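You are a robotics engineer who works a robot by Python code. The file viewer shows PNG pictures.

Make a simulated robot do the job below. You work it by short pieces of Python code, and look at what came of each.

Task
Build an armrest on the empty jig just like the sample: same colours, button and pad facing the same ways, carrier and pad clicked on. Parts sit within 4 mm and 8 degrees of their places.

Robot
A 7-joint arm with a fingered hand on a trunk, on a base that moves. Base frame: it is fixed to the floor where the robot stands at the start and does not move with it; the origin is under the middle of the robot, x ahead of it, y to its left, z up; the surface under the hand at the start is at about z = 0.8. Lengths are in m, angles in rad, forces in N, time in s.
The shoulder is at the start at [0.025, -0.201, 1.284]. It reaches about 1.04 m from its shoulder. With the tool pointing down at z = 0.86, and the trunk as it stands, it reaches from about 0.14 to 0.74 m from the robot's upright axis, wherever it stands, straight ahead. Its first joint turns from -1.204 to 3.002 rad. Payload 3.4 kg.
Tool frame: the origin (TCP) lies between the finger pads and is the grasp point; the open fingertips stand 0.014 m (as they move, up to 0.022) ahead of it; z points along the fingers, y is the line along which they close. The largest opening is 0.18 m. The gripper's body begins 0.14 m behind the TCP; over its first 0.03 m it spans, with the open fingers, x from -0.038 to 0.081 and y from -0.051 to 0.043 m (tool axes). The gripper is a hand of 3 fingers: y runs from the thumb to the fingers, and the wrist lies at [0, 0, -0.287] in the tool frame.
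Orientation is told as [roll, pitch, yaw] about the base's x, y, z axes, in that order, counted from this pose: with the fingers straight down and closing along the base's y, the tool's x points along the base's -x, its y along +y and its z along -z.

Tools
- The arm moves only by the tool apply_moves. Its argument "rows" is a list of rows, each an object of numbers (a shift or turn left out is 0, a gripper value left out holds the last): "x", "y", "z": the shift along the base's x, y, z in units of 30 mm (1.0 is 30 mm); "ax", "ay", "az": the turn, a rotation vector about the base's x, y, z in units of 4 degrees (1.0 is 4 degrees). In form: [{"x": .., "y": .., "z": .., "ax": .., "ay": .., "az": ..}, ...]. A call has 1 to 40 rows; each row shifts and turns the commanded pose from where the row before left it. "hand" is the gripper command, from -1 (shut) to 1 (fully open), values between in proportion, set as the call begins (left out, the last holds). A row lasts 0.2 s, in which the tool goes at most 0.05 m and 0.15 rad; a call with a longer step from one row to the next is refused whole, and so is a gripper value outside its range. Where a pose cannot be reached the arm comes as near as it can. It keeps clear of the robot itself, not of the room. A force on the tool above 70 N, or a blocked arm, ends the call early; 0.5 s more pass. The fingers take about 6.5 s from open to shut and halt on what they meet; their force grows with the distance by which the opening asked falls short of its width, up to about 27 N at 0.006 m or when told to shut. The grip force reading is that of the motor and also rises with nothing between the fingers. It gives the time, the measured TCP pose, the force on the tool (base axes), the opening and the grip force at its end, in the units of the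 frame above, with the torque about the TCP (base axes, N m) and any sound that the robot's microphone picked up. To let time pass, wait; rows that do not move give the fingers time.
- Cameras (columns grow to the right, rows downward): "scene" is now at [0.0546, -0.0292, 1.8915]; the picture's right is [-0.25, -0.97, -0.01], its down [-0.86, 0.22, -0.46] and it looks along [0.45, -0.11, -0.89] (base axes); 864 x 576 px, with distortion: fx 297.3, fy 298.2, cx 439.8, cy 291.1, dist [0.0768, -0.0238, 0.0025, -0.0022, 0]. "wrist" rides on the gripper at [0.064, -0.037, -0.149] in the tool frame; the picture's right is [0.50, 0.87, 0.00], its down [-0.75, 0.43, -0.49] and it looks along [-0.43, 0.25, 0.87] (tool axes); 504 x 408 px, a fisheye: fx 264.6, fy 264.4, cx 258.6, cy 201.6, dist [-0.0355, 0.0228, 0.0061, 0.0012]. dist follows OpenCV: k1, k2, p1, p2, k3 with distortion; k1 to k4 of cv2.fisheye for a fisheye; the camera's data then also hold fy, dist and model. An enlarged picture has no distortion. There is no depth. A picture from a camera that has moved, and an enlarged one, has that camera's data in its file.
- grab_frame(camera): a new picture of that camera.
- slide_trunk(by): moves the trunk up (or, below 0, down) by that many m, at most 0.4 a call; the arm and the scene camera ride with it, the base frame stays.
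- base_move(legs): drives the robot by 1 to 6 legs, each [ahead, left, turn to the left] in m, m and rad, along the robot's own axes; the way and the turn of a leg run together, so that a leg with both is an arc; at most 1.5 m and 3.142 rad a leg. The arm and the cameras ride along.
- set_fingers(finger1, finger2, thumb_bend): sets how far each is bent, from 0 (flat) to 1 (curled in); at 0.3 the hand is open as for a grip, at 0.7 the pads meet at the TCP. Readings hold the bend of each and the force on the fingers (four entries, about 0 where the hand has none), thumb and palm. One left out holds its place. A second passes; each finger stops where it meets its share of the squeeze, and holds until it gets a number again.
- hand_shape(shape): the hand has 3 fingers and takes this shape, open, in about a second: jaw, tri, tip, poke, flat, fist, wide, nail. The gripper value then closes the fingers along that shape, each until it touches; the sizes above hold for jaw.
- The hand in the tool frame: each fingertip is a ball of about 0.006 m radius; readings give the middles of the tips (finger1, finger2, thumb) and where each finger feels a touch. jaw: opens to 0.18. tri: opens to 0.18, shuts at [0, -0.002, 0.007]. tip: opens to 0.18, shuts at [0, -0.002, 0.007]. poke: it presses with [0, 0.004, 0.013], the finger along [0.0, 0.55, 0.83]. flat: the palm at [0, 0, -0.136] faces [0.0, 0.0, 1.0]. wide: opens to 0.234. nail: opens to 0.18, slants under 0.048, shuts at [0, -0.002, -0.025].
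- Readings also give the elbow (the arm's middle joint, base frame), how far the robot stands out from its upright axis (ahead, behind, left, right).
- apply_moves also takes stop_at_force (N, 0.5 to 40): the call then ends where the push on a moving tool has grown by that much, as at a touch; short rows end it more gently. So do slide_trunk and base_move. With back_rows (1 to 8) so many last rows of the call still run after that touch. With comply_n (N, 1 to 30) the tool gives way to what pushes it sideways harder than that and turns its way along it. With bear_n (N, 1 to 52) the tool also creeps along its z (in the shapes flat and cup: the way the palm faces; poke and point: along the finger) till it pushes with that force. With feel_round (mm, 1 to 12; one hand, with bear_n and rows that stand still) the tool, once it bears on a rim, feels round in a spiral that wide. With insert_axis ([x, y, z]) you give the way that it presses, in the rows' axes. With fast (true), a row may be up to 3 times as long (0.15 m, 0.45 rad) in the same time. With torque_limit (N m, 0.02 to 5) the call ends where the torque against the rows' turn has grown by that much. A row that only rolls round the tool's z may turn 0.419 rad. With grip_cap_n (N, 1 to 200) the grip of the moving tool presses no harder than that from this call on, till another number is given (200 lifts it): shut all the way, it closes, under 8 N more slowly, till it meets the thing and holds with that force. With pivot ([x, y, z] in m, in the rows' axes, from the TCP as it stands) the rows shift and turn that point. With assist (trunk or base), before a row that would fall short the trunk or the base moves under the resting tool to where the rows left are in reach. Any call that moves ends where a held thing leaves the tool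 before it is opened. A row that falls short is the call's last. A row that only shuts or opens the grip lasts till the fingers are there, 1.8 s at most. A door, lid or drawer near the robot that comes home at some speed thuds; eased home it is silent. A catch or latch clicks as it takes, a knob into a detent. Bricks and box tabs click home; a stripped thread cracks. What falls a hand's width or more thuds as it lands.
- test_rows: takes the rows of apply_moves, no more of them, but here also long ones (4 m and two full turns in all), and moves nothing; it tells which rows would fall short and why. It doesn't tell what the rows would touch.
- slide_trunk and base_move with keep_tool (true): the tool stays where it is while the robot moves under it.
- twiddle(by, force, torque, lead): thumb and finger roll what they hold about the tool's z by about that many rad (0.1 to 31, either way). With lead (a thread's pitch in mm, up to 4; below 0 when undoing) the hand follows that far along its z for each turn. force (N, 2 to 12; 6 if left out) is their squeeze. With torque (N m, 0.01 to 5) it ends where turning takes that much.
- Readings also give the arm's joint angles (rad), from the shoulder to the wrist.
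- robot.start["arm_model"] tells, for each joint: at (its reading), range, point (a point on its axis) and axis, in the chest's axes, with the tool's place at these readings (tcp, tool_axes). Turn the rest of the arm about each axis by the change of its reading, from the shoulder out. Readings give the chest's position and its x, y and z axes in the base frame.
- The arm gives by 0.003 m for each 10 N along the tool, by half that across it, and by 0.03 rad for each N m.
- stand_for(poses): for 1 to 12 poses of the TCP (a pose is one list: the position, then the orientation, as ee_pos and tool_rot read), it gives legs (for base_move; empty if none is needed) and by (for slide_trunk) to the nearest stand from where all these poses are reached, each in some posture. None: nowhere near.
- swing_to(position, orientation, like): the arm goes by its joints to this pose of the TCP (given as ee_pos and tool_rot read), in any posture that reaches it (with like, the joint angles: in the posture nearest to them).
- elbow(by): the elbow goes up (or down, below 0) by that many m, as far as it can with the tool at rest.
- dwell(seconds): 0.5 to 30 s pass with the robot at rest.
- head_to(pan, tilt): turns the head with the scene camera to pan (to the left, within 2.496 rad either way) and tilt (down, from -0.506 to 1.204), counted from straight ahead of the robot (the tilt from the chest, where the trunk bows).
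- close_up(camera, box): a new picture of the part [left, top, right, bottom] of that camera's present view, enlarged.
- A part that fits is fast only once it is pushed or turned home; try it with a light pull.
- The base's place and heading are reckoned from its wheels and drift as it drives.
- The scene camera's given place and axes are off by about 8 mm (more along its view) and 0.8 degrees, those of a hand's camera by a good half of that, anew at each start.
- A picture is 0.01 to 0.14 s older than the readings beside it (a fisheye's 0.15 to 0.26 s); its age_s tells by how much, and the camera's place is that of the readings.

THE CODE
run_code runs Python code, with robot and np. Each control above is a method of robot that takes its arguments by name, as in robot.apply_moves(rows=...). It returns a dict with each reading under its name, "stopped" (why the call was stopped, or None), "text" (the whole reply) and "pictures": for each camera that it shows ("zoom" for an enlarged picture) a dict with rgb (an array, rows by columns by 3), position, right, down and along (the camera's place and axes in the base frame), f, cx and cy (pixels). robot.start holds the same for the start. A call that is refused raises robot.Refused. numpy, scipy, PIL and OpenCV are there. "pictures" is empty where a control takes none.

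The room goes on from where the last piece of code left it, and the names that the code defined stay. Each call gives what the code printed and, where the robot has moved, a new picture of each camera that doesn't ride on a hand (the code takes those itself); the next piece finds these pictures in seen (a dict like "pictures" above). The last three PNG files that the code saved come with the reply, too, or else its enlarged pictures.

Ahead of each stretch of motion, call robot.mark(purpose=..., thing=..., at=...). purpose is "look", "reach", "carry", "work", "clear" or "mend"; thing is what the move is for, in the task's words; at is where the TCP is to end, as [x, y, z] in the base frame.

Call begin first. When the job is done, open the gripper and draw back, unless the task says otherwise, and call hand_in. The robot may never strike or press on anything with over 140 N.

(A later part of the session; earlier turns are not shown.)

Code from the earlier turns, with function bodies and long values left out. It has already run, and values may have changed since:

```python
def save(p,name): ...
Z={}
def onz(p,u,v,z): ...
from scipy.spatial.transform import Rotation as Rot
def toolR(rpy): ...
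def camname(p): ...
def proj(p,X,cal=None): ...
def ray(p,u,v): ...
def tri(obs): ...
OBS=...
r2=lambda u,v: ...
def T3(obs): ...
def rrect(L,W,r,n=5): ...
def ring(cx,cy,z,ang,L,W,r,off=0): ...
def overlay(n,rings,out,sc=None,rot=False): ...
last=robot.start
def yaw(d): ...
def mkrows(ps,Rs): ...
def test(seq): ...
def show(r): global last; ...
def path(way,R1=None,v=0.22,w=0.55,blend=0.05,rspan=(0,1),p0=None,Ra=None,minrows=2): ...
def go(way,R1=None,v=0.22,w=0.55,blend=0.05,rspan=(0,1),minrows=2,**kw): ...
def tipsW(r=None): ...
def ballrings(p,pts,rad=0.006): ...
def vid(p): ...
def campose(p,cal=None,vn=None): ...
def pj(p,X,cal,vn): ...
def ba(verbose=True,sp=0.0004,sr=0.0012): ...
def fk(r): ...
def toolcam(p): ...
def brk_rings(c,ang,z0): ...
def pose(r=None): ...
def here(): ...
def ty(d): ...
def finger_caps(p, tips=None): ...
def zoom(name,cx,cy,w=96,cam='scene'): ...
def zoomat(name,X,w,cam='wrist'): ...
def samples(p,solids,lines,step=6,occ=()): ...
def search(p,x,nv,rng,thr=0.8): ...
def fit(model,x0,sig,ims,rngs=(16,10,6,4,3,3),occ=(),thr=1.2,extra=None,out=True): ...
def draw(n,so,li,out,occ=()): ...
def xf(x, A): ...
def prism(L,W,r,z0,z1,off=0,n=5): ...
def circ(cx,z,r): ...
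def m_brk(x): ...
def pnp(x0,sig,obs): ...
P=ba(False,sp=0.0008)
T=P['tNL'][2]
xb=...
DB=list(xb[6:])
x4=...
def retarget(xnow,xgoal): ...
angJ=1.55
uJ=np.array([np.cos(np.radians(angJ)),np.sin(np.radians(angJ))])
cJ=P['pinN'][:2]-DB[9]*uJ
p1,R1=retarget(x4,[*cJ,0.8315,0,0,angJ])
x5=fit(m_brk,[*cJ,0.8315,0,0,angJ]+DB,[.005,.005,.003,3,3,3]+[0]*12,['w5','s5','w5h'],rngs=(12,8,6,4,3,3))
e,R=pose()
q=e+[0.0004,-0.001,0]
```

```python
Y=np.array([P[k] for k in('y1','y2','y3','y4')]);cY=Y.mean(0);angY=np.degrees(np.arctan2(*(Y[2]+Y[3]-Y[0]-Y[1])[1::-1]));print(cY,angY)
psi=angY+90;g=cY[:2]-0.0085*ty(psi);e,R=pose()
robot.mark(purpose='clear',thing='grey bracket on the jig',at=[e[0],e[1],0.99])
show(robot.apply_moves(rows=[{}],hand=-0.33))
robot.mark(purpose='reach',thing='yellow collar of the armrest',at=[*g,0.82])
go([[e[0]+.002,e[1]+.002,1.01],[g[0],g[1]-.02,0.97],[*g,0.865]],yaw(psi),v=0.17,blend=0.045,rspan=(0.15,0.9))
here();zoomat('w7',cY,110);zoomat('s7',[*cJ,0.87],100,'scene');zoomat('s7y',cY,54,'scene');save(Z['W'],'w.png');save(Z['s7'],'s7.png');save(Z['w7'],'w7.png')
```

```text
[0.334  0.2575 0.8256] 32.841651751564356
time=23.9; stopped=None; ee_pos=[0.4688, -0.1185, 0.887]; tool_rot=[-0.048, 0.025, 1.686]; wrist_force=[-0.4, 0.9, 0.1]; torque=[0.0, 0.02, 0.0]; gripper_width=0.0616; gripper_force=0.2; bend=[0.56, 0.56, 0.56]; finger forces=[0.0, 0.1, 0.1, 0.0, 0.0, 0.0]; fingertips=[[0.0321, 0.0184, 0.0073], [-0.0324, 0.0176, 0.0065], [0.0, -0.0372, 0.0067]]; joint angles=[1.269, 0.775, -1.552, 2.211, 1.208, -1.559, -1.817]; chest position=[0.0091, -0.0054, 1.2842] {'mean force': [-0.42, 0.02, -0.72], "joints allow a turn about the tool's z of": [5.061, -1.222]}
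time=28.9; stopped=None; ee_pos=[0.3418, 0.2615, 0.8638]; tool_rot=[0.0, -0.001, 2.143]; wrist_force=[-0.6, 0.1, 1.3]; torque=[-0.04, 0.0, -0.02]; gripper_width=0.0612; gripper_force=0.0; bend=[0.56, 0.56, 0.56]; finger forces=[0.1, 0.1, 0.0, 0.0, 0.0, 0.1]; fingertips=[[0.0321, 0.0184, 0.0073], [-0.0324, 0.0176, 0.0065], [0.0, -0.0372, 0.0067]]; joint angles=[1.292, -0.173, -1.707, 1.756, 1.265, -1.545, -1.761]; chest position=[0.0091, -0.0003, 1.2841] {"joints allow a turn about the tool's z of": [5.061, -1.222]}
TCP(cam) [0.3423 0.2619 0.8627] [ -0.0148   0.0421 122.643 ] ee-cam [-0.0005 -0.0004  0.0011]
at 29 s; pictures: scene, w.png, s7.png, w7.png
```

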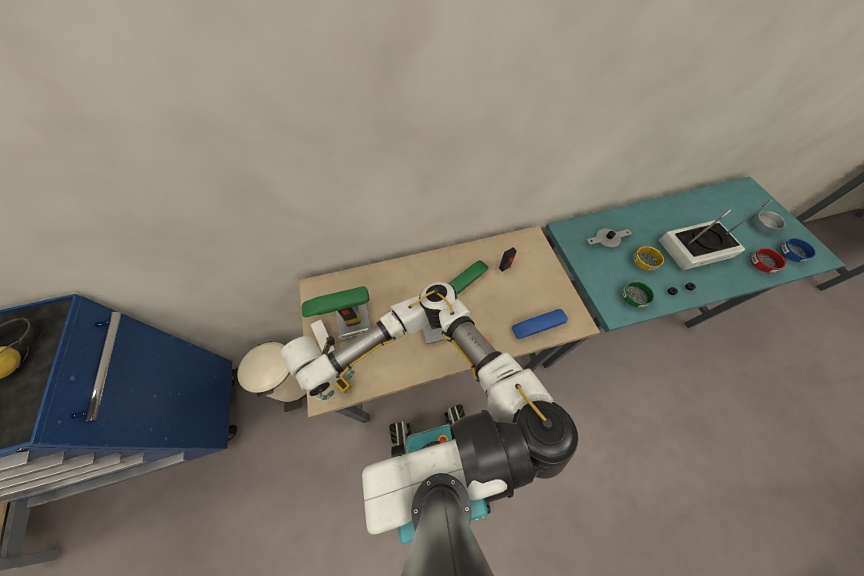

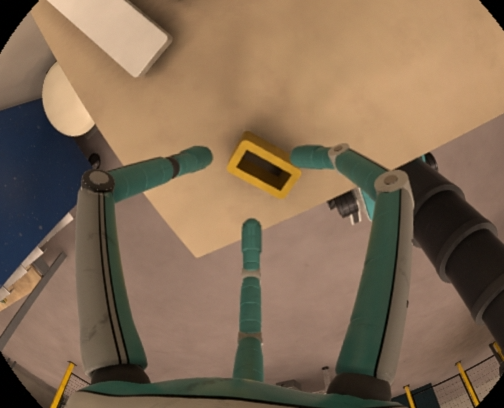

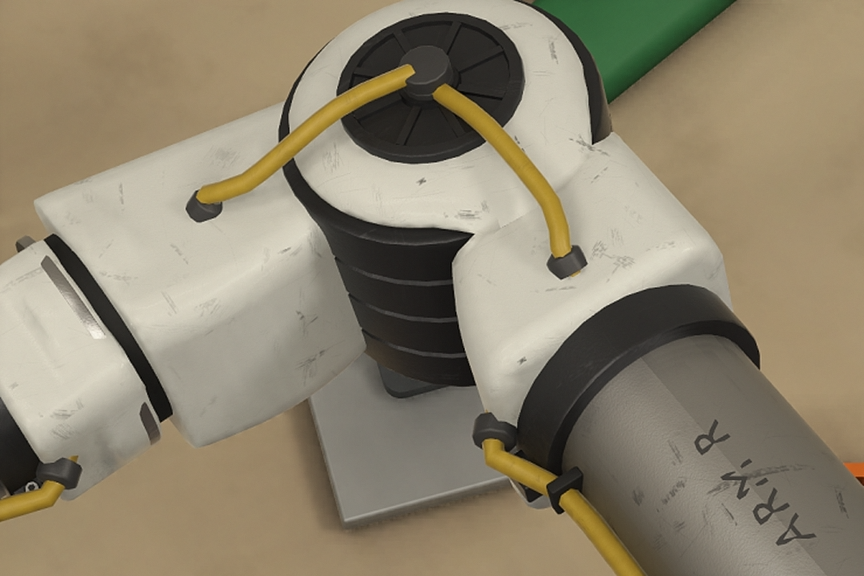

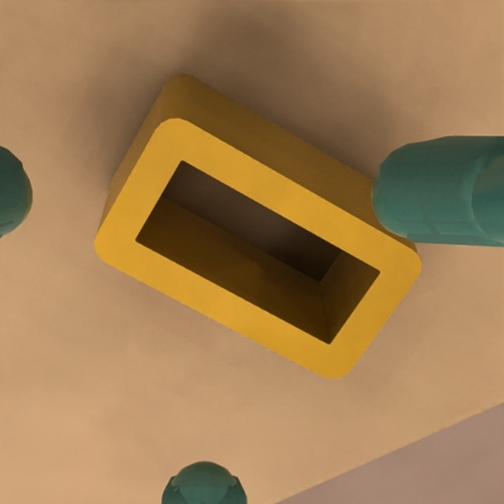

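```python
print(last['elbow'])
zoomat('w7t',P['tNL'],60);zoom('w7c',110,45,150,'wrist')
OBS['y1']+=[('w7',330.5,344)];OBS['y2']+=[('w7',380.5,271)];OBS['y3']+=[('w7',182,160)];OBS['y4']+=[('w7',135.5,240.5)]
print([proj(Z['w7'],P[k]) for k in('y1','y2','y3','y4')],proj(Z['w7t'],P['tNL']))
OBS['pinF']+=[('w6h',261.5/1.6-.2,335.5/1.6-.2)];OBS['pinN']+=[('w6h',603.3/1.6-.2,571/1.6-.2)];OBS['jNL']+=[('w6',575/1.6-.2,727/1.6-.2)];OBS['jFL']+=[('w6',6/1.6-.2,371/1.6-.2)]
P=ba(True,sp=0.0008);T=P['tNL'][2]
```

```text
[0.3772, -0.1042, 1.1702]
[array([[321.5066, 348.0931]]), array([[372.7147, 275.5051]]), array([[172.0367, 165.4603]]), array([[126.9514, 245.5154]])] [[266.1061 237.3396]]
cost 26.508264374817188 116
{'scene': array([ 0.0088,  0.0027, -0.0059, -0.0016,  0.0053, -0.0071]), 'wrist': array([ 0.0018,  0.0014, -0.0036,  0.0043,  0.0008, -0.0058])} [0.0022 0.0023 0.0018 0.0026 0.0026 0.0018 0.0015 0.0014 0.0016 0.0004 0.0005 0.0014]
[[ 0.      0.0001  0.     -0.0001  0.      0.0003]
 [ 0.0001 -0.0001 -0.0001  0.0001  0.0001 -0.0004]
 [-0.0001  0.0006 -0.0001  0.0001  0.0003  0.0003]
 [-0.0002 -0.0002 -0.0001 -0.0004  0.0004  0.0001]
 [-0.0002 -0.0005  0.0002 -0.0006  0.0002 -0.0005]
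 [-0.0003 -0.      0.0003  0.0005  0.0002 -0.0001]
 [ 0.001  -0.0001 -0.0005 -0.0005 -0.0012 -0.0005]
 [-0.0003 -0.0002 -0.     -0.      0.0001  0.0009]
 [ 0.0001  0.      0.      0.0001 -0.0002 -0.0002]]
o1 [ 0.3716 -0.2415  0.8259] [0.0005 0.0005 0.0015] [[0.2, -0.2], [0.3, 0.1]]
o2 [ 0.362  -0.2813  0.8259] [0.0005 0.0006 0.0015] [[0.2, 0.1], [0.1, 0.3]]
o3 [ 0.3454 -0.2774  0.8261] [0.0005 0.0006 0.0015] [[-0.1, 0.5], [-0.5, 0.2]]
o4 [ 0.3549 -0.2374  0.826 ] [0.0005 0.0005 0.0015] [[-0.2, -0.2], [-0.1, -0.4]]
y1 [0.3122 0.2524 0.826 ] [0.0008 0.0008 0.0015] [[0.5, 0.1], [0.2, -0.8], [0.1, 0.7], [-0.3, -0.3]]
y2 [0.3214 0.238  0.8259] [0.0007 0.0008 0.0015] [[-0.1, -0.3], [1.1, -0.7], [-0.6, 0.2], [0.4, -0.0]]
y3 [0.3561 0.2603 0.8259] [0.0007 0.0008 0.0015] [[0.5, -0.4], [0.3, -0.4], [0.0, -0.0], [-0.4, 0.3]]
y4 [0.3468 0.2746 0.826 ] [0.0007 0.0008 0.0015] [[-0.6, -0.3], [-0.8, -0.5], [0.5, -0.1], [0.2, 0.1]]
pinF [ 0.5629 -0.1135  0.8292] [0.0005 0.0006 0.0015] [[0.3, -0.3], [0.9, 0.7], [0.1, 0.2], [-0.3, -0.3], [-0.3, 0.1], [0.4, 0.0], [0.3, -0.4]]
pinN [ 0.5199 -0.1147  0.8294] [0.0005 0.0006 0.0015] [[-0.1, 0.0], [-0.4, -0.0], [0.3, -0.3], [-0.0, 0.2], [-0.1, 0.2], [0.2, -0.2], [-0.2, 0.1]]
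holeF [ 0.6976 -0.0856  0.8031] [0.0007 0.0008 0.0017] [[-0.0, -0.3], [0.2, -0.4]]
holeN [ 0.6694 -0.0531  0.8032] [0.0006 0.0008 0.0017] [[-0.1, -0.2], [0.1, -0.4]]
jFR [ 0.6003 -0.1715  0.8065] [0.0005 0.0006 0.0016] [[0.2, 0.1], [0.7, -0.5], [-0.8, -0.1], [-0.4, 0.0]]
jFL [ 0.5972 -0.0534  0.8065] [0.0005 0.0007 0.0016] [[-0.4, 0.2], [-0.9, -0.5], [0.3, -0.6], [-0.7, -0.1], [0.6, -0.4], [-0.9, -0.1], [-0.4, 0.3]]
jNR [ 0.4078 -0.1773  0.8065] [0.0005 0.0006 0.0016] [[-0.2, 0.2], [-0.5, 1.4], [0.5, 0.5]]
tNL [0.2621 0.3774 0.7951] [0.001  0.0012 0.0016] [[-0.5, -0.3], [0.2, 0.1], [-0.1, -0.3]]
tNR [ 0.291  -0.7176  0.7951] [0.0014 0.0014 0.0017] [[1.1, -0.0], [0.6, 0.7]]
tFR [ 0.8367 -0.703   0.7951] [0.0019 0.0016 0.0017] [[-0.4, 0.2], [-0.9, -0.3]]
signL [0.5014 0.2498 0.8417] [0.0007 0.0009 0.0016] [[0.3, 1.3], [-1.0, 2.0]]
signR [0.5045 0.1403 0.8418] [0.0006 0.0008 0.0016] [[-0.0, 0.1], [-0.2, 0.1]]
jNL [ 0.4043 -0.0587  0.8065] [0.0005 0.0006 0.0016] [[-0.5, -0.1], [0.6, 0.3], [-0.5, -0.6], [-0.4, 0.7], [-0.3, 0.6]]
hF2 [ 0.754  -0.1009  0.8031] [0.0007 0.0008 0.0017] [[0.1, -0.2], [0.5, 0.1], [-0.4, -0.1]]
hN2 [ 0.725  -0.0694  0.8031] [0.0007 0.0008 0.0017] [[0.3, -0.6], [0.0, 0.2], [0.5, -0.0]]
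at 29 s; pictures: w7t.png, w7c.png
```

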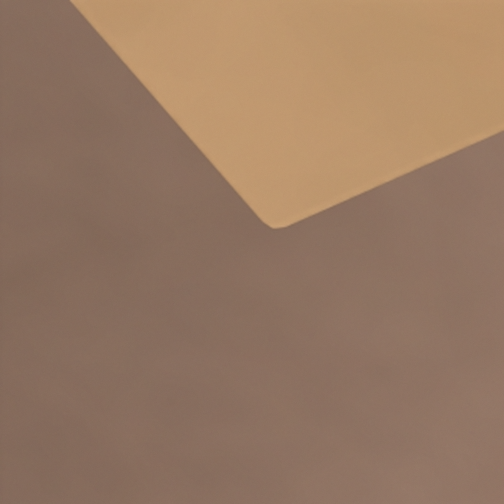

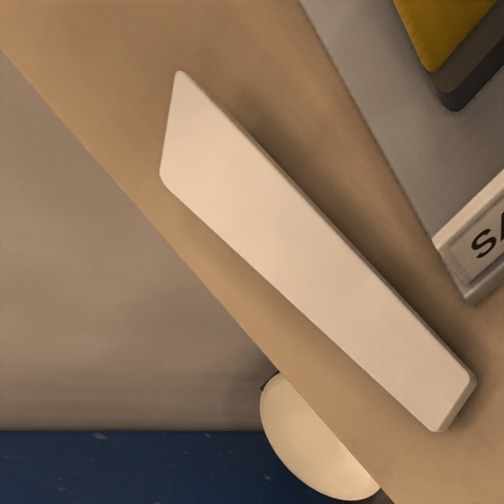

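```python
Y=np.array([P[k] for k in('y1','y2','y3','y4')]);cY=Y.mean(0);angY=np.degrees(np.arctan2(*(Y[2]+Y[3]-Y[0]-Y[1])[1::-1]))
def rect(L,W,z):return np.array([[L/2,W/2,z],[-L/2,W/2,z],[-L/2,-W/2,z],[L/2,-W/2,z]])
def m_col(x):
    L,W,H,r,l,w=x[6:]
    return [xf(x,prism(L,W,r,0,H))],[xf(x,rect(l,w,H)),xf(x,prism(L-.0004,W-.0004,r,H,H)[:20])]
xc=fit(m_col,[*cY[:2],T,0,0,angY,.0535,.0295,.0308,.004,.0413,.017],[.002,.002,0,0,0,1]+[.001]*6,['w7','yel','w1_yel'],rngs=(6,4,3,3),out=False);DC=list(xc[6:])
psi=angY+90;g=cY[:2]-0.009*ty(psi)
go([[*g,0.845],[*g,0.8205]],yaw(psi),v=0.05)
show(robot.apply_moves(rows=[{}],hand=-1,grip_cap_n=12))
here();zoomat('w8',cY-[0,0,.01],140)
x8=fit(m_col,list(xc),[.005,.005,.002,3,3,3]+[0]*6,['w8'],rngs=(20,12,8,6,4,3))
```

```text
fit [ 0.3341  0.2565  0.7951  0.      0.     32.6636  0.0543  0.0303  0.0304  0.0043  0.0413  0.0173] 
 sd [0.     0.     0.     0.     0.     0.0977 0.0001 0.0001 0.0001 0.0002 0.0001 0.0001] n 997 median|r| 0.5
time=30.6; stopped=None; ee_pos=[0.3422, 0.2589, 0.8219]; tool_rot=[0.0, -0.001, 2.141]; wrist_force=[-0.6, 0.2, 0.9]; torque=[0.02, 0.0, -0.01]; gripper_width=0.0612; gripper_force=0.1; bend=[0.56, 0.56, 0.56]; finger forces=[0.0, 0.0, 0.0, 0.0, 0.0, 0.0]; fingertips=[[0.0321, 0.0184, 0.0073], [-0.0324, 0.0176, 0.0065], [0.0, -0.0372, 0.0067]]; joint angles=[1.239, -0.171, -1.772, 1.712, 1.208, -1.489, -1.78]; chest position=[0.0091, -0.0003, 1.2841] {"joints allow a turn about the tool's z of": [5.236, -1.222]}
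time=32.6; stopped=None; ee_pos=[0.3423, 0.2589, 0.8218]; tool_rot=[0.0, -0.001, 2.141]; wrist_force=[0.0, -0.5, -0.3]; torque=[-0.01, 0.0, 0.0]; gripper_width=0.0321; gripper_force=12.3; bend=[0.63, 0.64, 0.63]; finger forces=[9.9, 9.2, 0.1, 0.0, 10.3, 0.0]; fingertips=[[0.0189, 0.0095, 0.0078], [-0.0176, 0.0106, 0.0071], [0.0003, -0.0194, 0.0061]]; joint angles=[1.239, -0.171, -1.772, 1.712, 1.206, -1.489, -1.78]; chest position=[0.0091, -0.0003, 1.2841] {'mean force': [0.23, 0.03, -0.12], 'touch': [[0.0147, 0.01, 0.0075], [-0.0154, 0.0108, 0.0068], [0.0001, -0.0147, 0.0055]], "joints allow a turn about the tool's z of": [5.236, -1.222]}
TCP(cam) [0.341  0.2598 0.8204] [ -0.0229  -0.0765 122.7233] ee-cam [ 0.0013 -0.0009  0.0014]
fit [ 0.3351  0.2583  0.7956  1.1693 -0.933  31.8811  0.0543  0.0303  0.0304  0.0043  0.0413  0.0173] 
 sd [0.0003 0.0001 0.0003 0.2297 0.4729 0.2566 0.     0.     0.     0.     0.     0.    ] n 269 median|r| 0.38
at 33 s; pictures: scene, w8.png, f0.png
```

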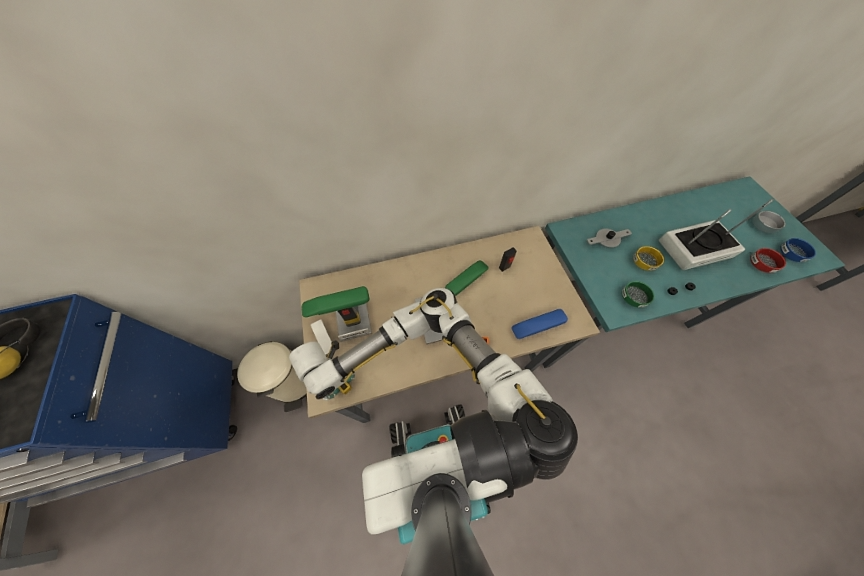

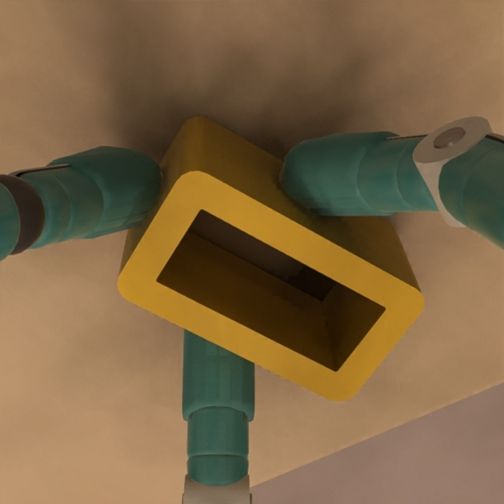

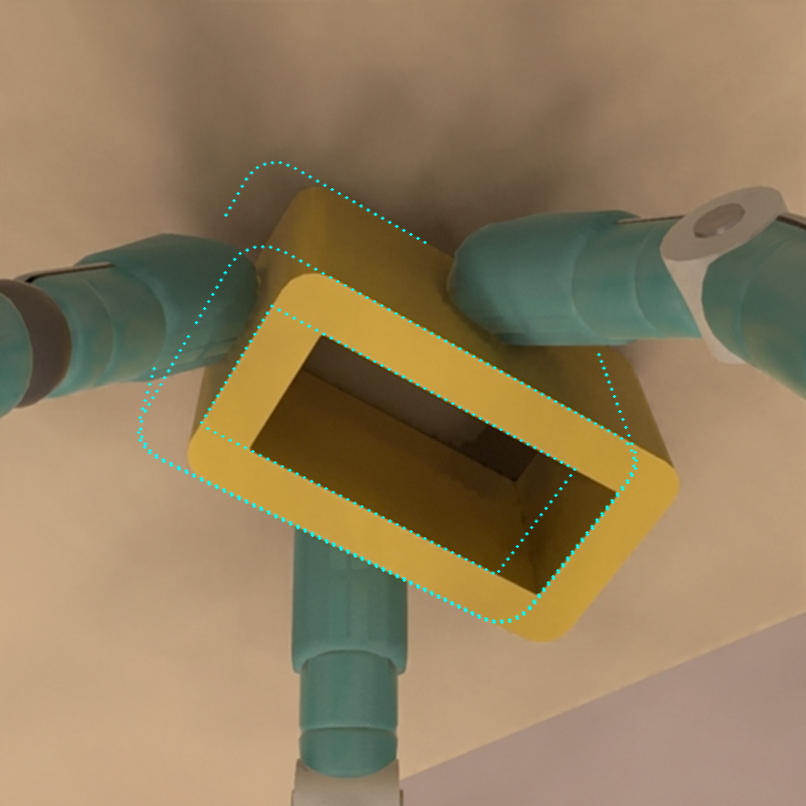

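```python
x8[:2]-=0.0062*np.array([np.cos(np.radians(32)),np.sin(np.radians(32))])
x8=fit(m_col,list(x8),[.005,.005,.002,3,3,3]+[0]*6,['w8'],rngs=(8,6,4,3),out=False)
JZ=P['jFL'][2];cJ=np.array([0.4755,-0.1162]);angJ=1.8
p1,R1=retarget(list(x8[:3])+[0,0,x8[5]],[*cJ,0.955,0,0,angJ-90]);print(p1,R1.as_euler('xyz',degrees=True))
def inhand(x):
    e,R=pose();return R.inv().apply(np.array(x[:3])-e),R.inv()*Rot.from_euler('xyz',x[3:6],degrees=True)
def fromhand(h):
    e,R=pose();return list(e+R.apply(h[0]))+list((R*h[1]).as_euler('xyz',degrees=True))
hC=inhand(x8);print(hC[0]);e,R=pose()
assert abs(hC[0][1]-0.0115)<0.003
robot.mark(purpose='carry',thing='yellow collar onto the bracket post',at=[p1[0],p1[1],0.839])
go([[e[0],e[1],0.92],[p1[0]-.02,p1[1]+.04,1.02],[p1[0],p1[1],1.01],p1],R1,v=0.15,w=0.6,blend=0.06,rspan=(0.08,0.88))
here();x9=fromhand(hC);zoomat('w9',np.array(x9[:3])+[0,0,.01],150);zoomat('w9b',[cJ[0]+.03,cJ[1],.83],170);zoomat('s9',[*cJ,.92],90,'scene')
x9=fit(m_col,x9+DC,[.005,.005,.002,3,3,3]+[0]*6,['w9','s9'],rngs=(8,6,4,3))
XB=np.array([*cJ,JZ,0,0,angJ]+DB);draw('w9b',*m_brk(XB),'f2.png',occ=m_col(x9)[0])
```

```text
fit [ 0.3297  0.2549  0.7954  1.1402 -0.9787 31.8988  0.0543  0.0303  0.0304  0.0043  0.0413  0.0173] 
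 sd [0.0002 0.0001 0.0002 0.1998 0.2604 0.1634 0.     0.     0.     0.     0.     0.    ] n 338 median|r| 0.36
[ 0.4741 -0.1284  0.98  ] [-0.0229 -0.0765  2.6245]
[ 0.0019  0.0121 -0.025 ]
time=38.5; stopped=None; ee_pos=[0.4739, -0.1283, 0.9804]; tool_rot=[0.0, 0.001, 0.049]; wrist_force=[0.5, -0.3, -1.5]; torque=[0.01, -0.02, -0.04]; gripper_width=0.0306; gripper_force=12.2; bend=[0.63, 0.63, 0.64]; finger forces=[12.5, 11.8, 0.0, 0.0, 7.3, 0.0]; fingertips=[[0.0185, 0.0106, 0.006], [-0.0176, 0.0121, 0.007], [0.0003, -0.0194, 0.0061]]; joint angles=[1.384, 0.794, -1.382, 2.208, 1.478, -1.693, -0.225]; chest position=[0.0094, -0.0065, 1.2845] {'touch': [[0.0154, 0.0114, 0.0065], [-0.0144, 0.012, 0.0063], [-0.0008, -0.0148, 0.0059]], "joints allow a turn about the tool's z of": [3.142, -2.618]}
TCP(cam) [ 0.4743 -0.1281  0.9791] [0.0709 0.108  2.8298] ee-cam [-0.0004 -0.0002  0.0013]
fit [  0.4757  -0.1149   0.9538   0.6002  -0.057  -88.1035   0.0543   0.0303   0.0304   0.0043   0.0413   0.0173] 
 sd [0.0001 0.0002 0.0002 0.2395 0.278  0.1853 0.     0.     0.     0.     0.     0.    ] n 400 median|r| 0.45
at 39 s; pictures: scene, f0.png, f1.png, f2.png
```

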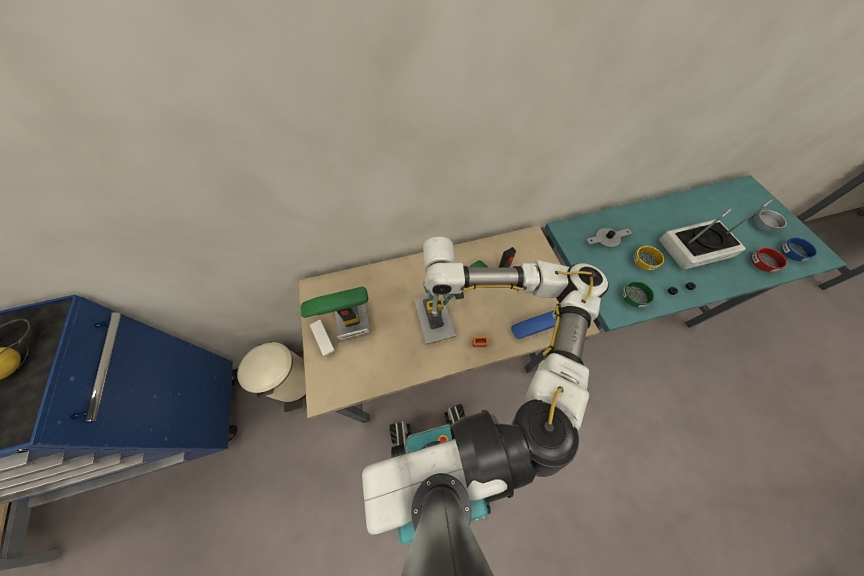

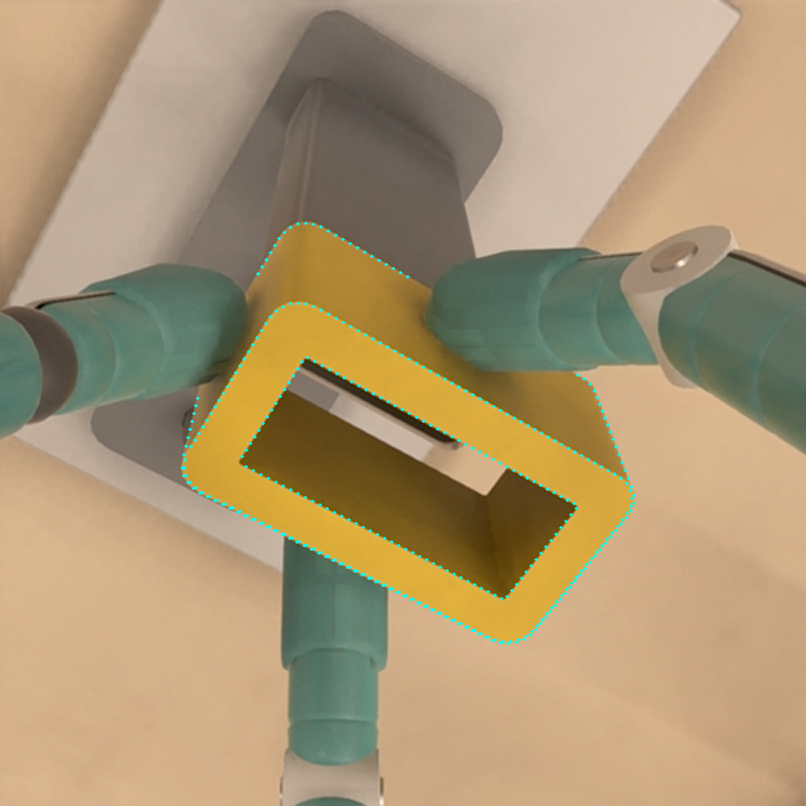

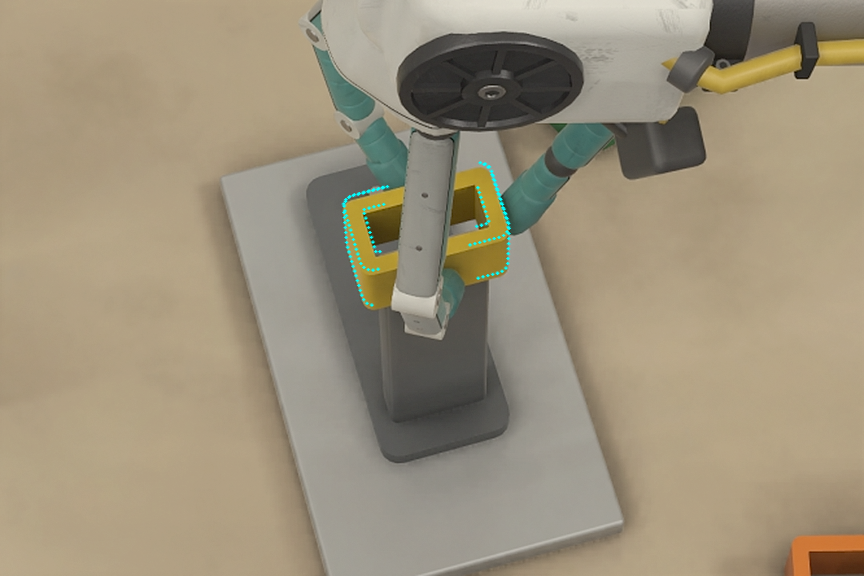

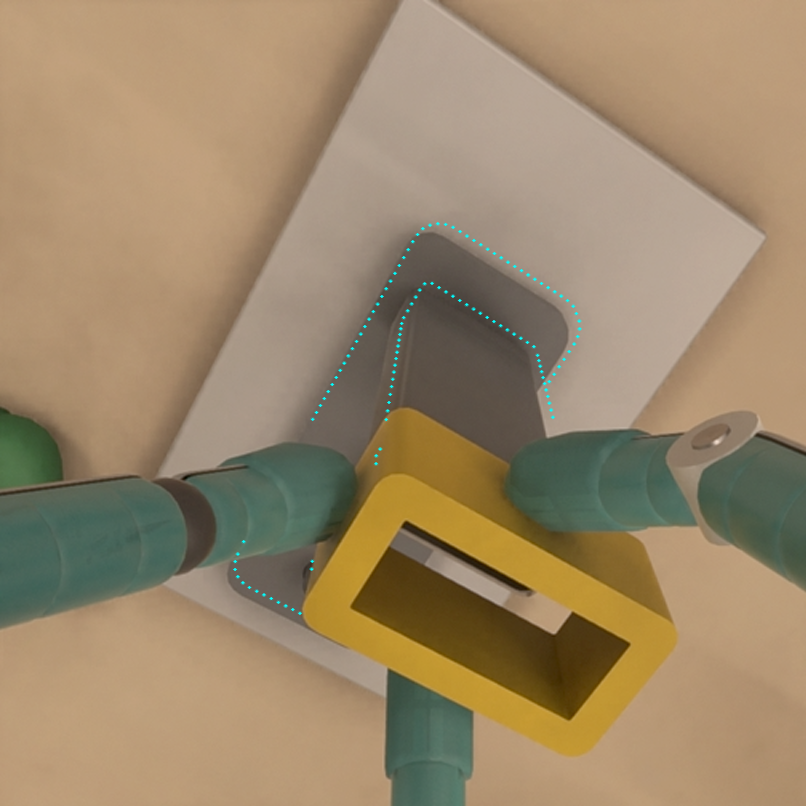

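```python
zoomat('w9j',(P['jNL']+P['jNR'])/2,130)
print(proj(Z['w9j'],P['jNL']),proj(Z['w9j'],P['jNR']),proj(Z['w9b'],P['jNL'])*1.6,proj(Z['s9'],P['jFL']),proj(Z['s9'],P['jNR']))
occ=m_col(x9)[0]
for ims in(['s9'],['w9'],['w9b']):
    xx=fit(m_brk,XB,[.005,.005,0,0,0,2]+[0]*12,ims,rngs=(14,10,6,4,3),occ=occ,out=False)
    if ims==['w9']:draw('w9',*m_brk(xx),'f0.png',occ=occ)
fit(m_col,x9,[.005,.005,0,0,0,3]+[0]*6,['s9'],rngs=(8,6,4,3),out=False)
zoomat('w9o',(P['o1']+P['o3'])/2,60);print([proj(Z['w9o'],P[k]) for k in('o1','o2','o3','o4')])
```

```text
[[343.9996 379.0614]] [[102.1002 209.6405]] [[773.4198 231.719 ]] [[221.398  176.9535]] [[623.2407 520.8665]]
fit [ 0.4772 -0.1166  0.8065  0.      0.      2.0368  0.0155  0.0387  0.1398  0.006   0.002  -0.023   0.1075  0.0546  0.0067  0.0445  0.0875  0.0056] 
 sd [0.0002 0.0001 0.     0.     0.     0.1689 0.     0.     0.     0.     0.     0.     0.     0.     0.     0.     0.     0.    ] n 143 median|r| 0.37
fit [ 0.4789 -0.117   0.8065  0.      0.      2.3587  0.0155  0.0387  0.1398  0.006   0.002  -0.023   0.1075  0.0546  0.0067  0.0445  0.0875  0.0056] 
 sd [0.0001 0.0002 0.     0.     0.     0.3006 0.     0.     0.     0.     0.     0.     0.     0.     0.     0.     0.     0.    ] n 131 median|r| 0.73
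fit [ 0.4789 -0.1172  0.8065  0.      0.      2.0046  0.0155  0.0387  0.1398  0.006   0.002  -0.023   0.1075  0.0546  0.0067  0.0445  0.0875  0.0056] 
 sd [0.0002 0.0002 0.     0.     0.     0.2942 0.     0.     0.     0.     0.     0.     0.     0.     0.     0.     0.     0.    ] n 112 median|r| 0.67
fit [  0.474   -0.1144   0.9538   0.6002  -0.057  -88.0115   0.0543   0.0303   0.0304   0.0043   0.0413   0.0173] 
 sd [0.0001 0.0001 0.     0.     0.     0.3874 0.     0.     0.     0.     0.     0.    ] n 114 median|r| 0.2
[array([[320.1858, 244.5942]]), array([[ 88.4869, -50.4363]]), array([[ 168.8641, -177.997 ]]), array([[402.5779, 132.6968]])]
at 39 s; pictures: w9j.png, f0.png, w9o.png
```

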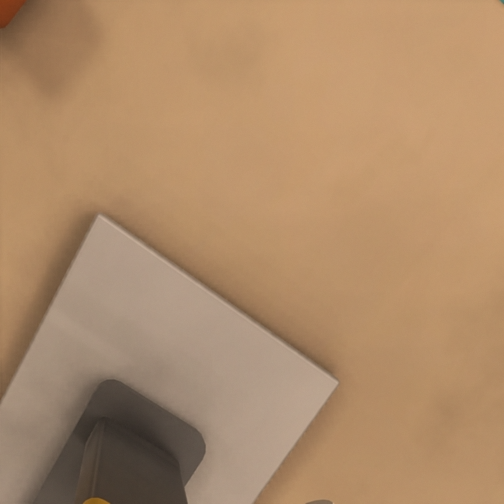

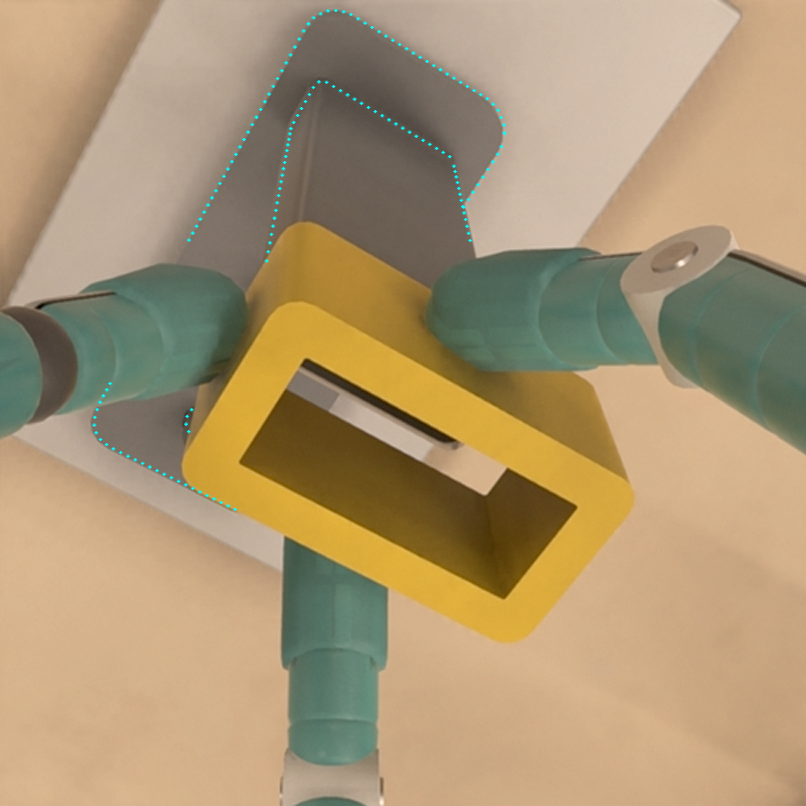

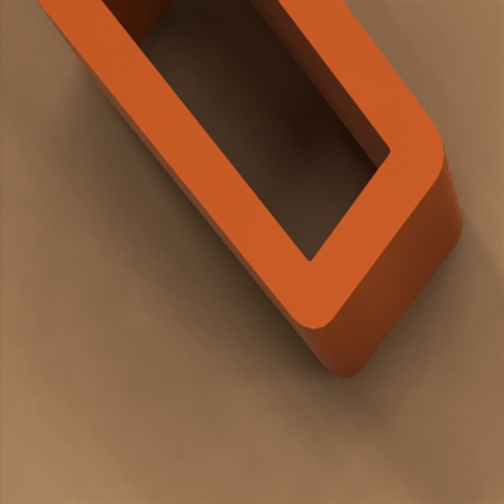

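```python
OBS['jNL']+=[('w9j',339,382)];OBS['jNR']+=[('w9j',99.5,213.5)];OBS['o1']+=[('w9o',310.5,261.5)];OBS['o4']+=[('w9o',391,151)]
e,R=pose();q=e+[0.0032,-0.0022,0]
rows=path([q+[0,0,-.002]],v=0.01,p0=e,Ra=R)+path([q+[0,0,-.1425]],v=0.028,p0=q+[0,0,-.002],Ra=R);print(len(rows))
show(robot.apply_moves(rows=rows,stop_at_force=5))
here();x10=fromhand(hC);print(x10);zoomat('w10',np.array(x10[:3])+[0,0,.03],200);zoomat('s10',[*cJ,.86],90,'scene')
```

```text
33
time=45.8; stopped=None; ee_pos=[0.4776, -0.1302, 0.8409]; tool_rot=[0.002, -0.001, 0.049]; wrist_force=[0.3, -1.9, 3.6]; torque=[-0.02, -0.03, 0.03]; gripper_width=0.0312; gripper_force=11.9; bend=[0.63, 0.63, 0.64]; finger forces=[13.1, 12.5, 0.0, 0.1, 6.5, 0.0]; fingertips=[[0.0185, 0.0106, 0.006], [-0.0176, 0.0121, 0.007], [0.0003, -0.0194, 0.0061]]; joint angles=[1.176, 0.773, -1.536, 2.096, 1.185, -1.503, -0.288]; chest position=[0.008, -0.0051, 1.2836] {'touch': [[0.0145, 0.0116, 0.0067], [-0.015, 0.012, 0.0069], [0.0, -0.0153, 0.0058]], "joints allow a turn about the tool's z of": [3.491, -2.793]}
TCP(cam) [ 0.4779 -0.1296  0.8399] [0.023  0.1882 2.8583] ee-cam [-0.0003 -0.0006  0.001 ]
[np.float64(0.47913413105396485), np.float64(-0.11738638274696783), np.float64(0.8149330049817699), np.float64(0.874829365440664), np.float64(-0.9365805850914358), np.float64(-87.9618904494703)]
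at 46 s; pictures: scene, w10.png, s10.png
```

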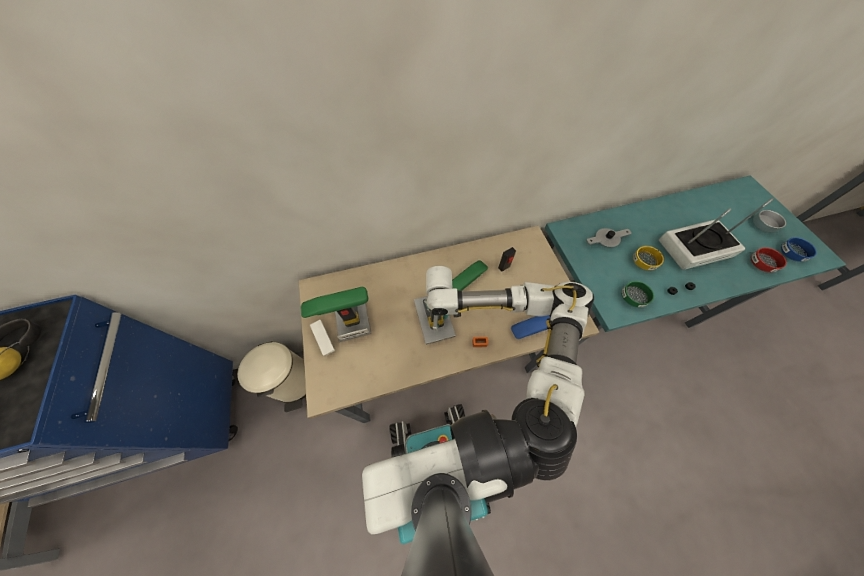

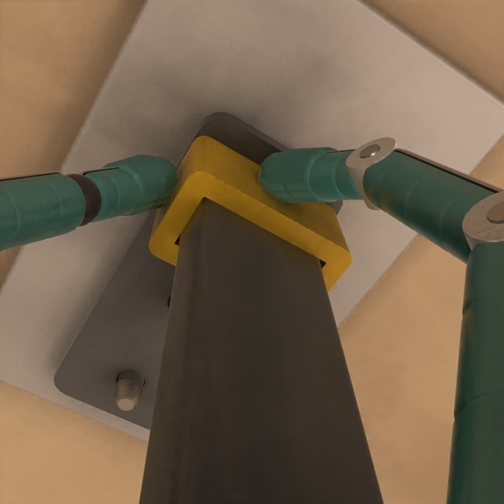

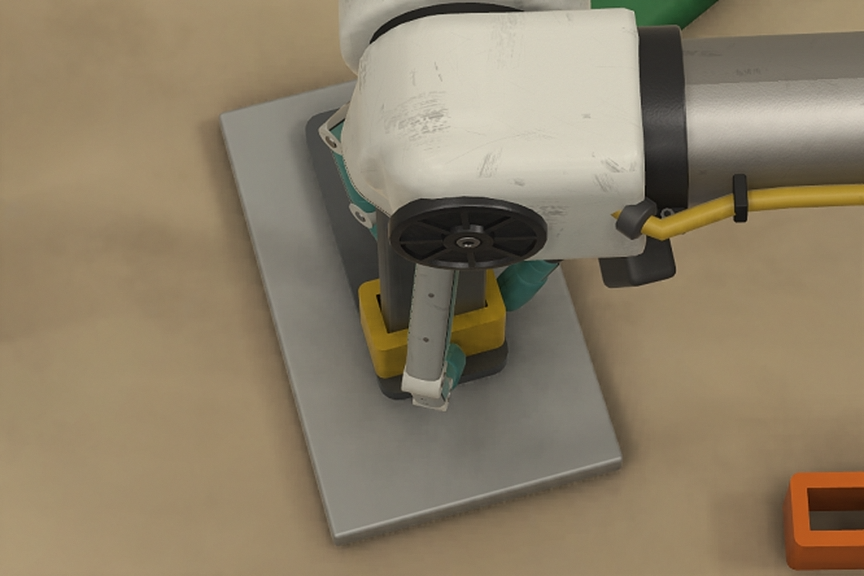

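```python
P=ba(False,sp=0.0008);T=P['tNL'][2];JZ=P['jFL'][2];print(T,JZ,P['pinN'],P['pinF'])
def m_tube(x):
    L,W,H,r,bz,bh,bw,bt=x[6:]
    q=rrect(bw,bh,.004);btn=np.vstack([np.c_[q[:,0],np.full(20,-W/2),q[:,1]+bz],np.c_[q[:,0],np.full(20,-W/2-bt+.0015),q[:,1]+bz],np.c_[q[:,0]*.87,np.full(20,-W/2-bt),q[:,1]*.9+bz]])
    return [xf(x,prism(L,W,r,0,H)),xf(x,btn)],[]
zoomat('s10t',[.66,-.47,.85],60,'scene')
xt=fit(m_tube,[.6585,-.4685,T,0,0,-72,.05,.0255,.113,.004,.078,.032,.022,.005],[.004,.004,0,0,0,2,.002,.002,.003,.001,.004,.004,.002,.002],['s10t','w_car','car'],rngs=(20,14,10,6,4,3));DT=list(xt[6:])
```

```text
cost 30.570436261248727 124
{'scene': array([ 0.0091,  0.0031, -0.0053, -0.0016,  0.005 , -0.0072]), 'wrist': array([ 0.002 ,  0.0009, -0.003 ,  0.0045,  0.0009, -0.0069])} [0.0022 0.0023 0.0017 0.0026 0.0025 0.0018 0.0014 0.0014 0.0015 0.0004 0.0005 0.0013]
[[ 0.      0.0001 -0.     -0.0001  0.      0.0003]
 [ 0.0001 -0.0001 -0.0001  0.0001  0.0001 -0.0004]
 [-0.0004  0.0006 -0.0004  0.      0.0006  0.0006]
 [-0.0001 -0.0001 -0.0001 -0.0003  0.0002  0.0001]
 [ 0.0005  0.0003  0.0007  0.0009 -0.0004 -0.0009]
 [-0.0002 -0.0005  0.0001 -0.0006  0.0002 -0.0004]
 [-0.0003  0.      0.0003  0.0006  0.0003 -0.    ]
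 [ 0.001  -0.0002 -0.0007 -0.0008 -0.0012 -0.0003]
 [-0.0003 -0.0003 -0.0001 -0.0003  0.0001  0.0009]
 [ 0.0001 -0.0001 -0.     -0.0002 -0.0002 -0.0003]]
0.7958869357140063 0.8074824928527204 [ 0.52   -0.1151  0.8303] [ 0.5631 -0.114   0.8301]
fit [  0.6605  -0.4696   0.7959   0.       0.     -71.1537   0.0499   0.0265   0.1128   0.0045   0.0755   0.0265   0.0223   0.0079] 
 sd [0.0001 0.0001 0.     0.     0.     0.2721 0.0002 0.0002 0.0002 0.0003 0.0002 0.0005 0.0002 0.0002] n 588 median|r| 0.38
at 46 s; pictures: f0.png, f1.png, f2.png
```

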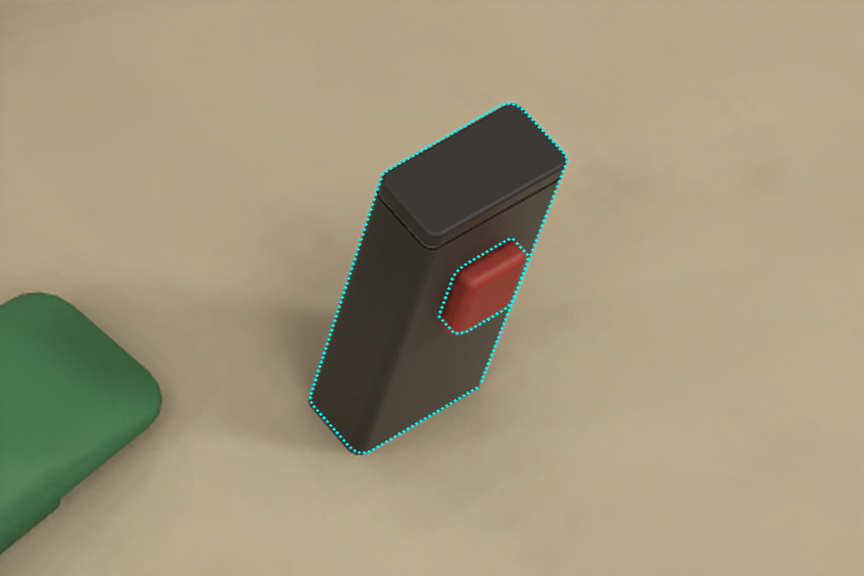

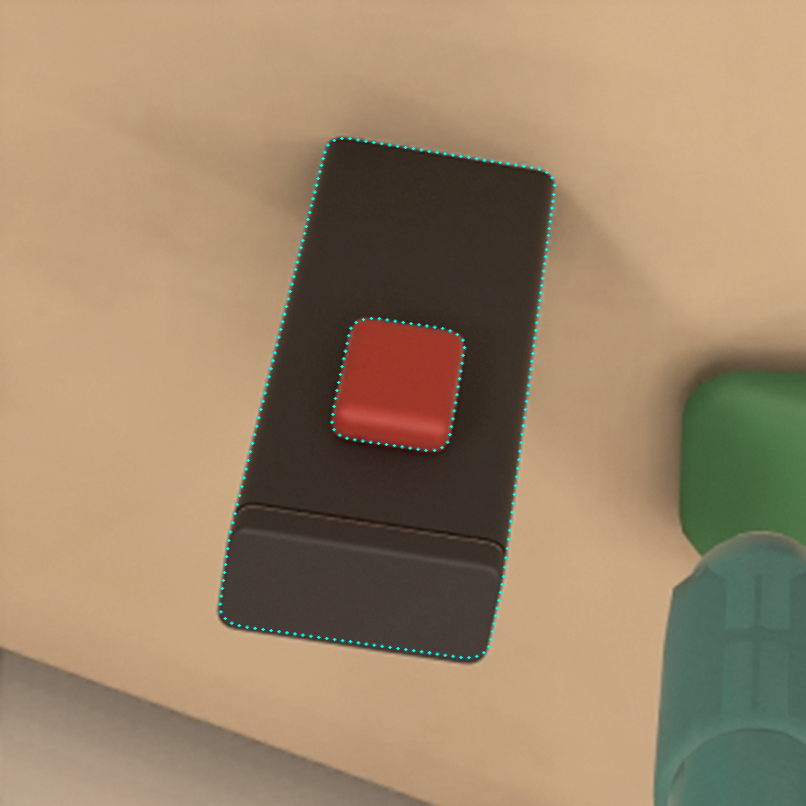

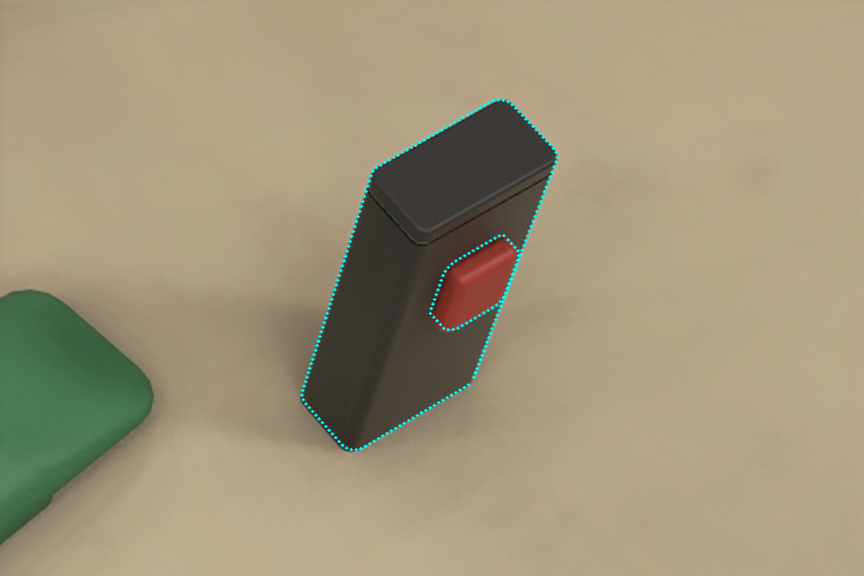

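```python
psi=xt[5]+90;g=xt[:2]-0.0105*ty(psi);e,R=pose()
robot.mark(purpose='clear',thing='yellow collar on the bracket',at=[e[0],e[1],0.99])
show(robot.apply_moves(rows=[{}],hand=-0.5))
robot.mark(purpose='reach',thing='black tube with the red button',at=[*g,0.848])
go([[e[0],e[1],1.02],[g[0]-.01,g[1]+.02,0.99],[*g,0.935]],yaw(psi),v=0.16,blend=0.045,rspan=(0.3,0.9),hand=-0.15)
here();zoomat('w11',xt[:3]+[0,0,.07],170);zoomat('s11',[*cJ,.87],80,'scene');zoomat('s11t',xt[:3]+[0,0,.06],70,'scene')
xt2=fit(m_tube,xt,[.004,.004,0,0,0,2]+[0.0005]*8,['w11'],rngs=(14,10,6,4,3))
xt3=fit(m_tube,xt,[.004,.004,0,0,0,2]+[0]*8,['s11t'],rngs=(14,10,6,4,3),out=False)
CO=m_col([.477,-.1168,JZ+.007,0,0,92]+DC)[0]
XB=fit(m_brk,[.477,-.1168,JZ,0,0,2]+DB,[.004,.004,0,0,0,2,0,0,.003]+[0]*9,['s11'],occ=CO,out=False);draw('s11',*m_brk(XB),'f1.png',occ=CO)
```

```text
time=47.0; stopped=None; ee_pos=[0.4775, -0.1303, 0.8393]; tool_rot=[0.0, 0.001, 0.049]; wrist_force=[-0.3, -0.5, -0.3]; torque=[-0.01, 0.03, -0.04]; gripper_width=0.0462; gripper_force=0.1; bend=[0.6, 0.6, 0.6]; finger forces=[0.1, 0.0, 0.2, 0.1, 0.0, 0.1]; fingertips=[[0.0249, 0.0148, 0.0071], [-0.0253, 0.0154, 0.0069], [-0.0001, -0.0281, 0.0064]]; joint angles=[1.173, 0.773, -1.538, 2.096, 1.182, -1.501, -0.286]; chest position=[0.0083, -0.0051, 1.2835] {'mean force': [0.2, -0.58, 1.83], "joints allow a turn about the tool's z of": [3.491, -2.793]}
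time=52.0; stopped=None; ee_pos=[0.6655, -0.4809, 0.9364]; tool_rot=[0.007, -0.003, 0.331]; wrist_force=[0.2, 0.3, 0.3]; torque=[0.02, 0.03, 0.02]; gripper_width=0.0765; gripper_force=0.1; bend=[0.53, 0.53, 0.52]; finger forces=[0.1, 0.0, 0.0, 0.0, 0.1, 0.1]; fingertips=[[0.0387, 0.0218, 0.0073], [-0.0387, 0.0222, 0.0068], [0.0004, -0.0443, 0.0066]]; joint angles=[1.374, 0.873, -1.346, 1.155, 1.421, -1.567, -1.632]; chest position=[0.0089, -0.0065, 1.2833] {"joints allow a turn about the tool's z of": [4.712, -1.222]}
TCP(cam) [ 0.6632 -0.4805  0.9349] [ 0.3071 -0.051  18.9148] ee-cam [ 0.0023 -0.0004  0.0015]
fit [  0.66    -0.4702   0.7959   0.       0.     -71.8993   0.0503   0.0263   0.1129   0.0045   0.0755   0.0265   0.0222   0.0078] 
 sd [0.0001 0.0002 0.     0.     0.     0.3905 0.0003 0.0002 0.0004 0.0004 0.0004 0.0005 0.0004 0.0002] n 136 median|r| 0.14
fit [  0.6601  -0.4692   0.7959   0.       0.     -71.2133   0.0499   0.0265   0.1128   0.0045   0.0755   0.0265   0.0223   0.0079] 
 sd [0.0001 0.0002 0.     0.     0.     0.3676 0.     0.     0.     0.     0.     0.     0.     0.    ] n 156 median|r| 0.28
fit [ 0.4773 -0.1178  0.8075  0.      0.      2.5736  0.0155  0.0387  0.1398  0.006   0.002  -0.023   0.1075  0.0546  0.0067  0.0445  0.0875  0.0056] 
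 sd [0.0001 0.0002 0.     0.     0.     0.1627 0.     0.     0.0005 0.     0.     0.     0.     0.     0.     0.     0.     0.    ] n 195 median|r| 0.53
at 52 s; pictures: scene, s11t.png, f0.png, f1.png
```

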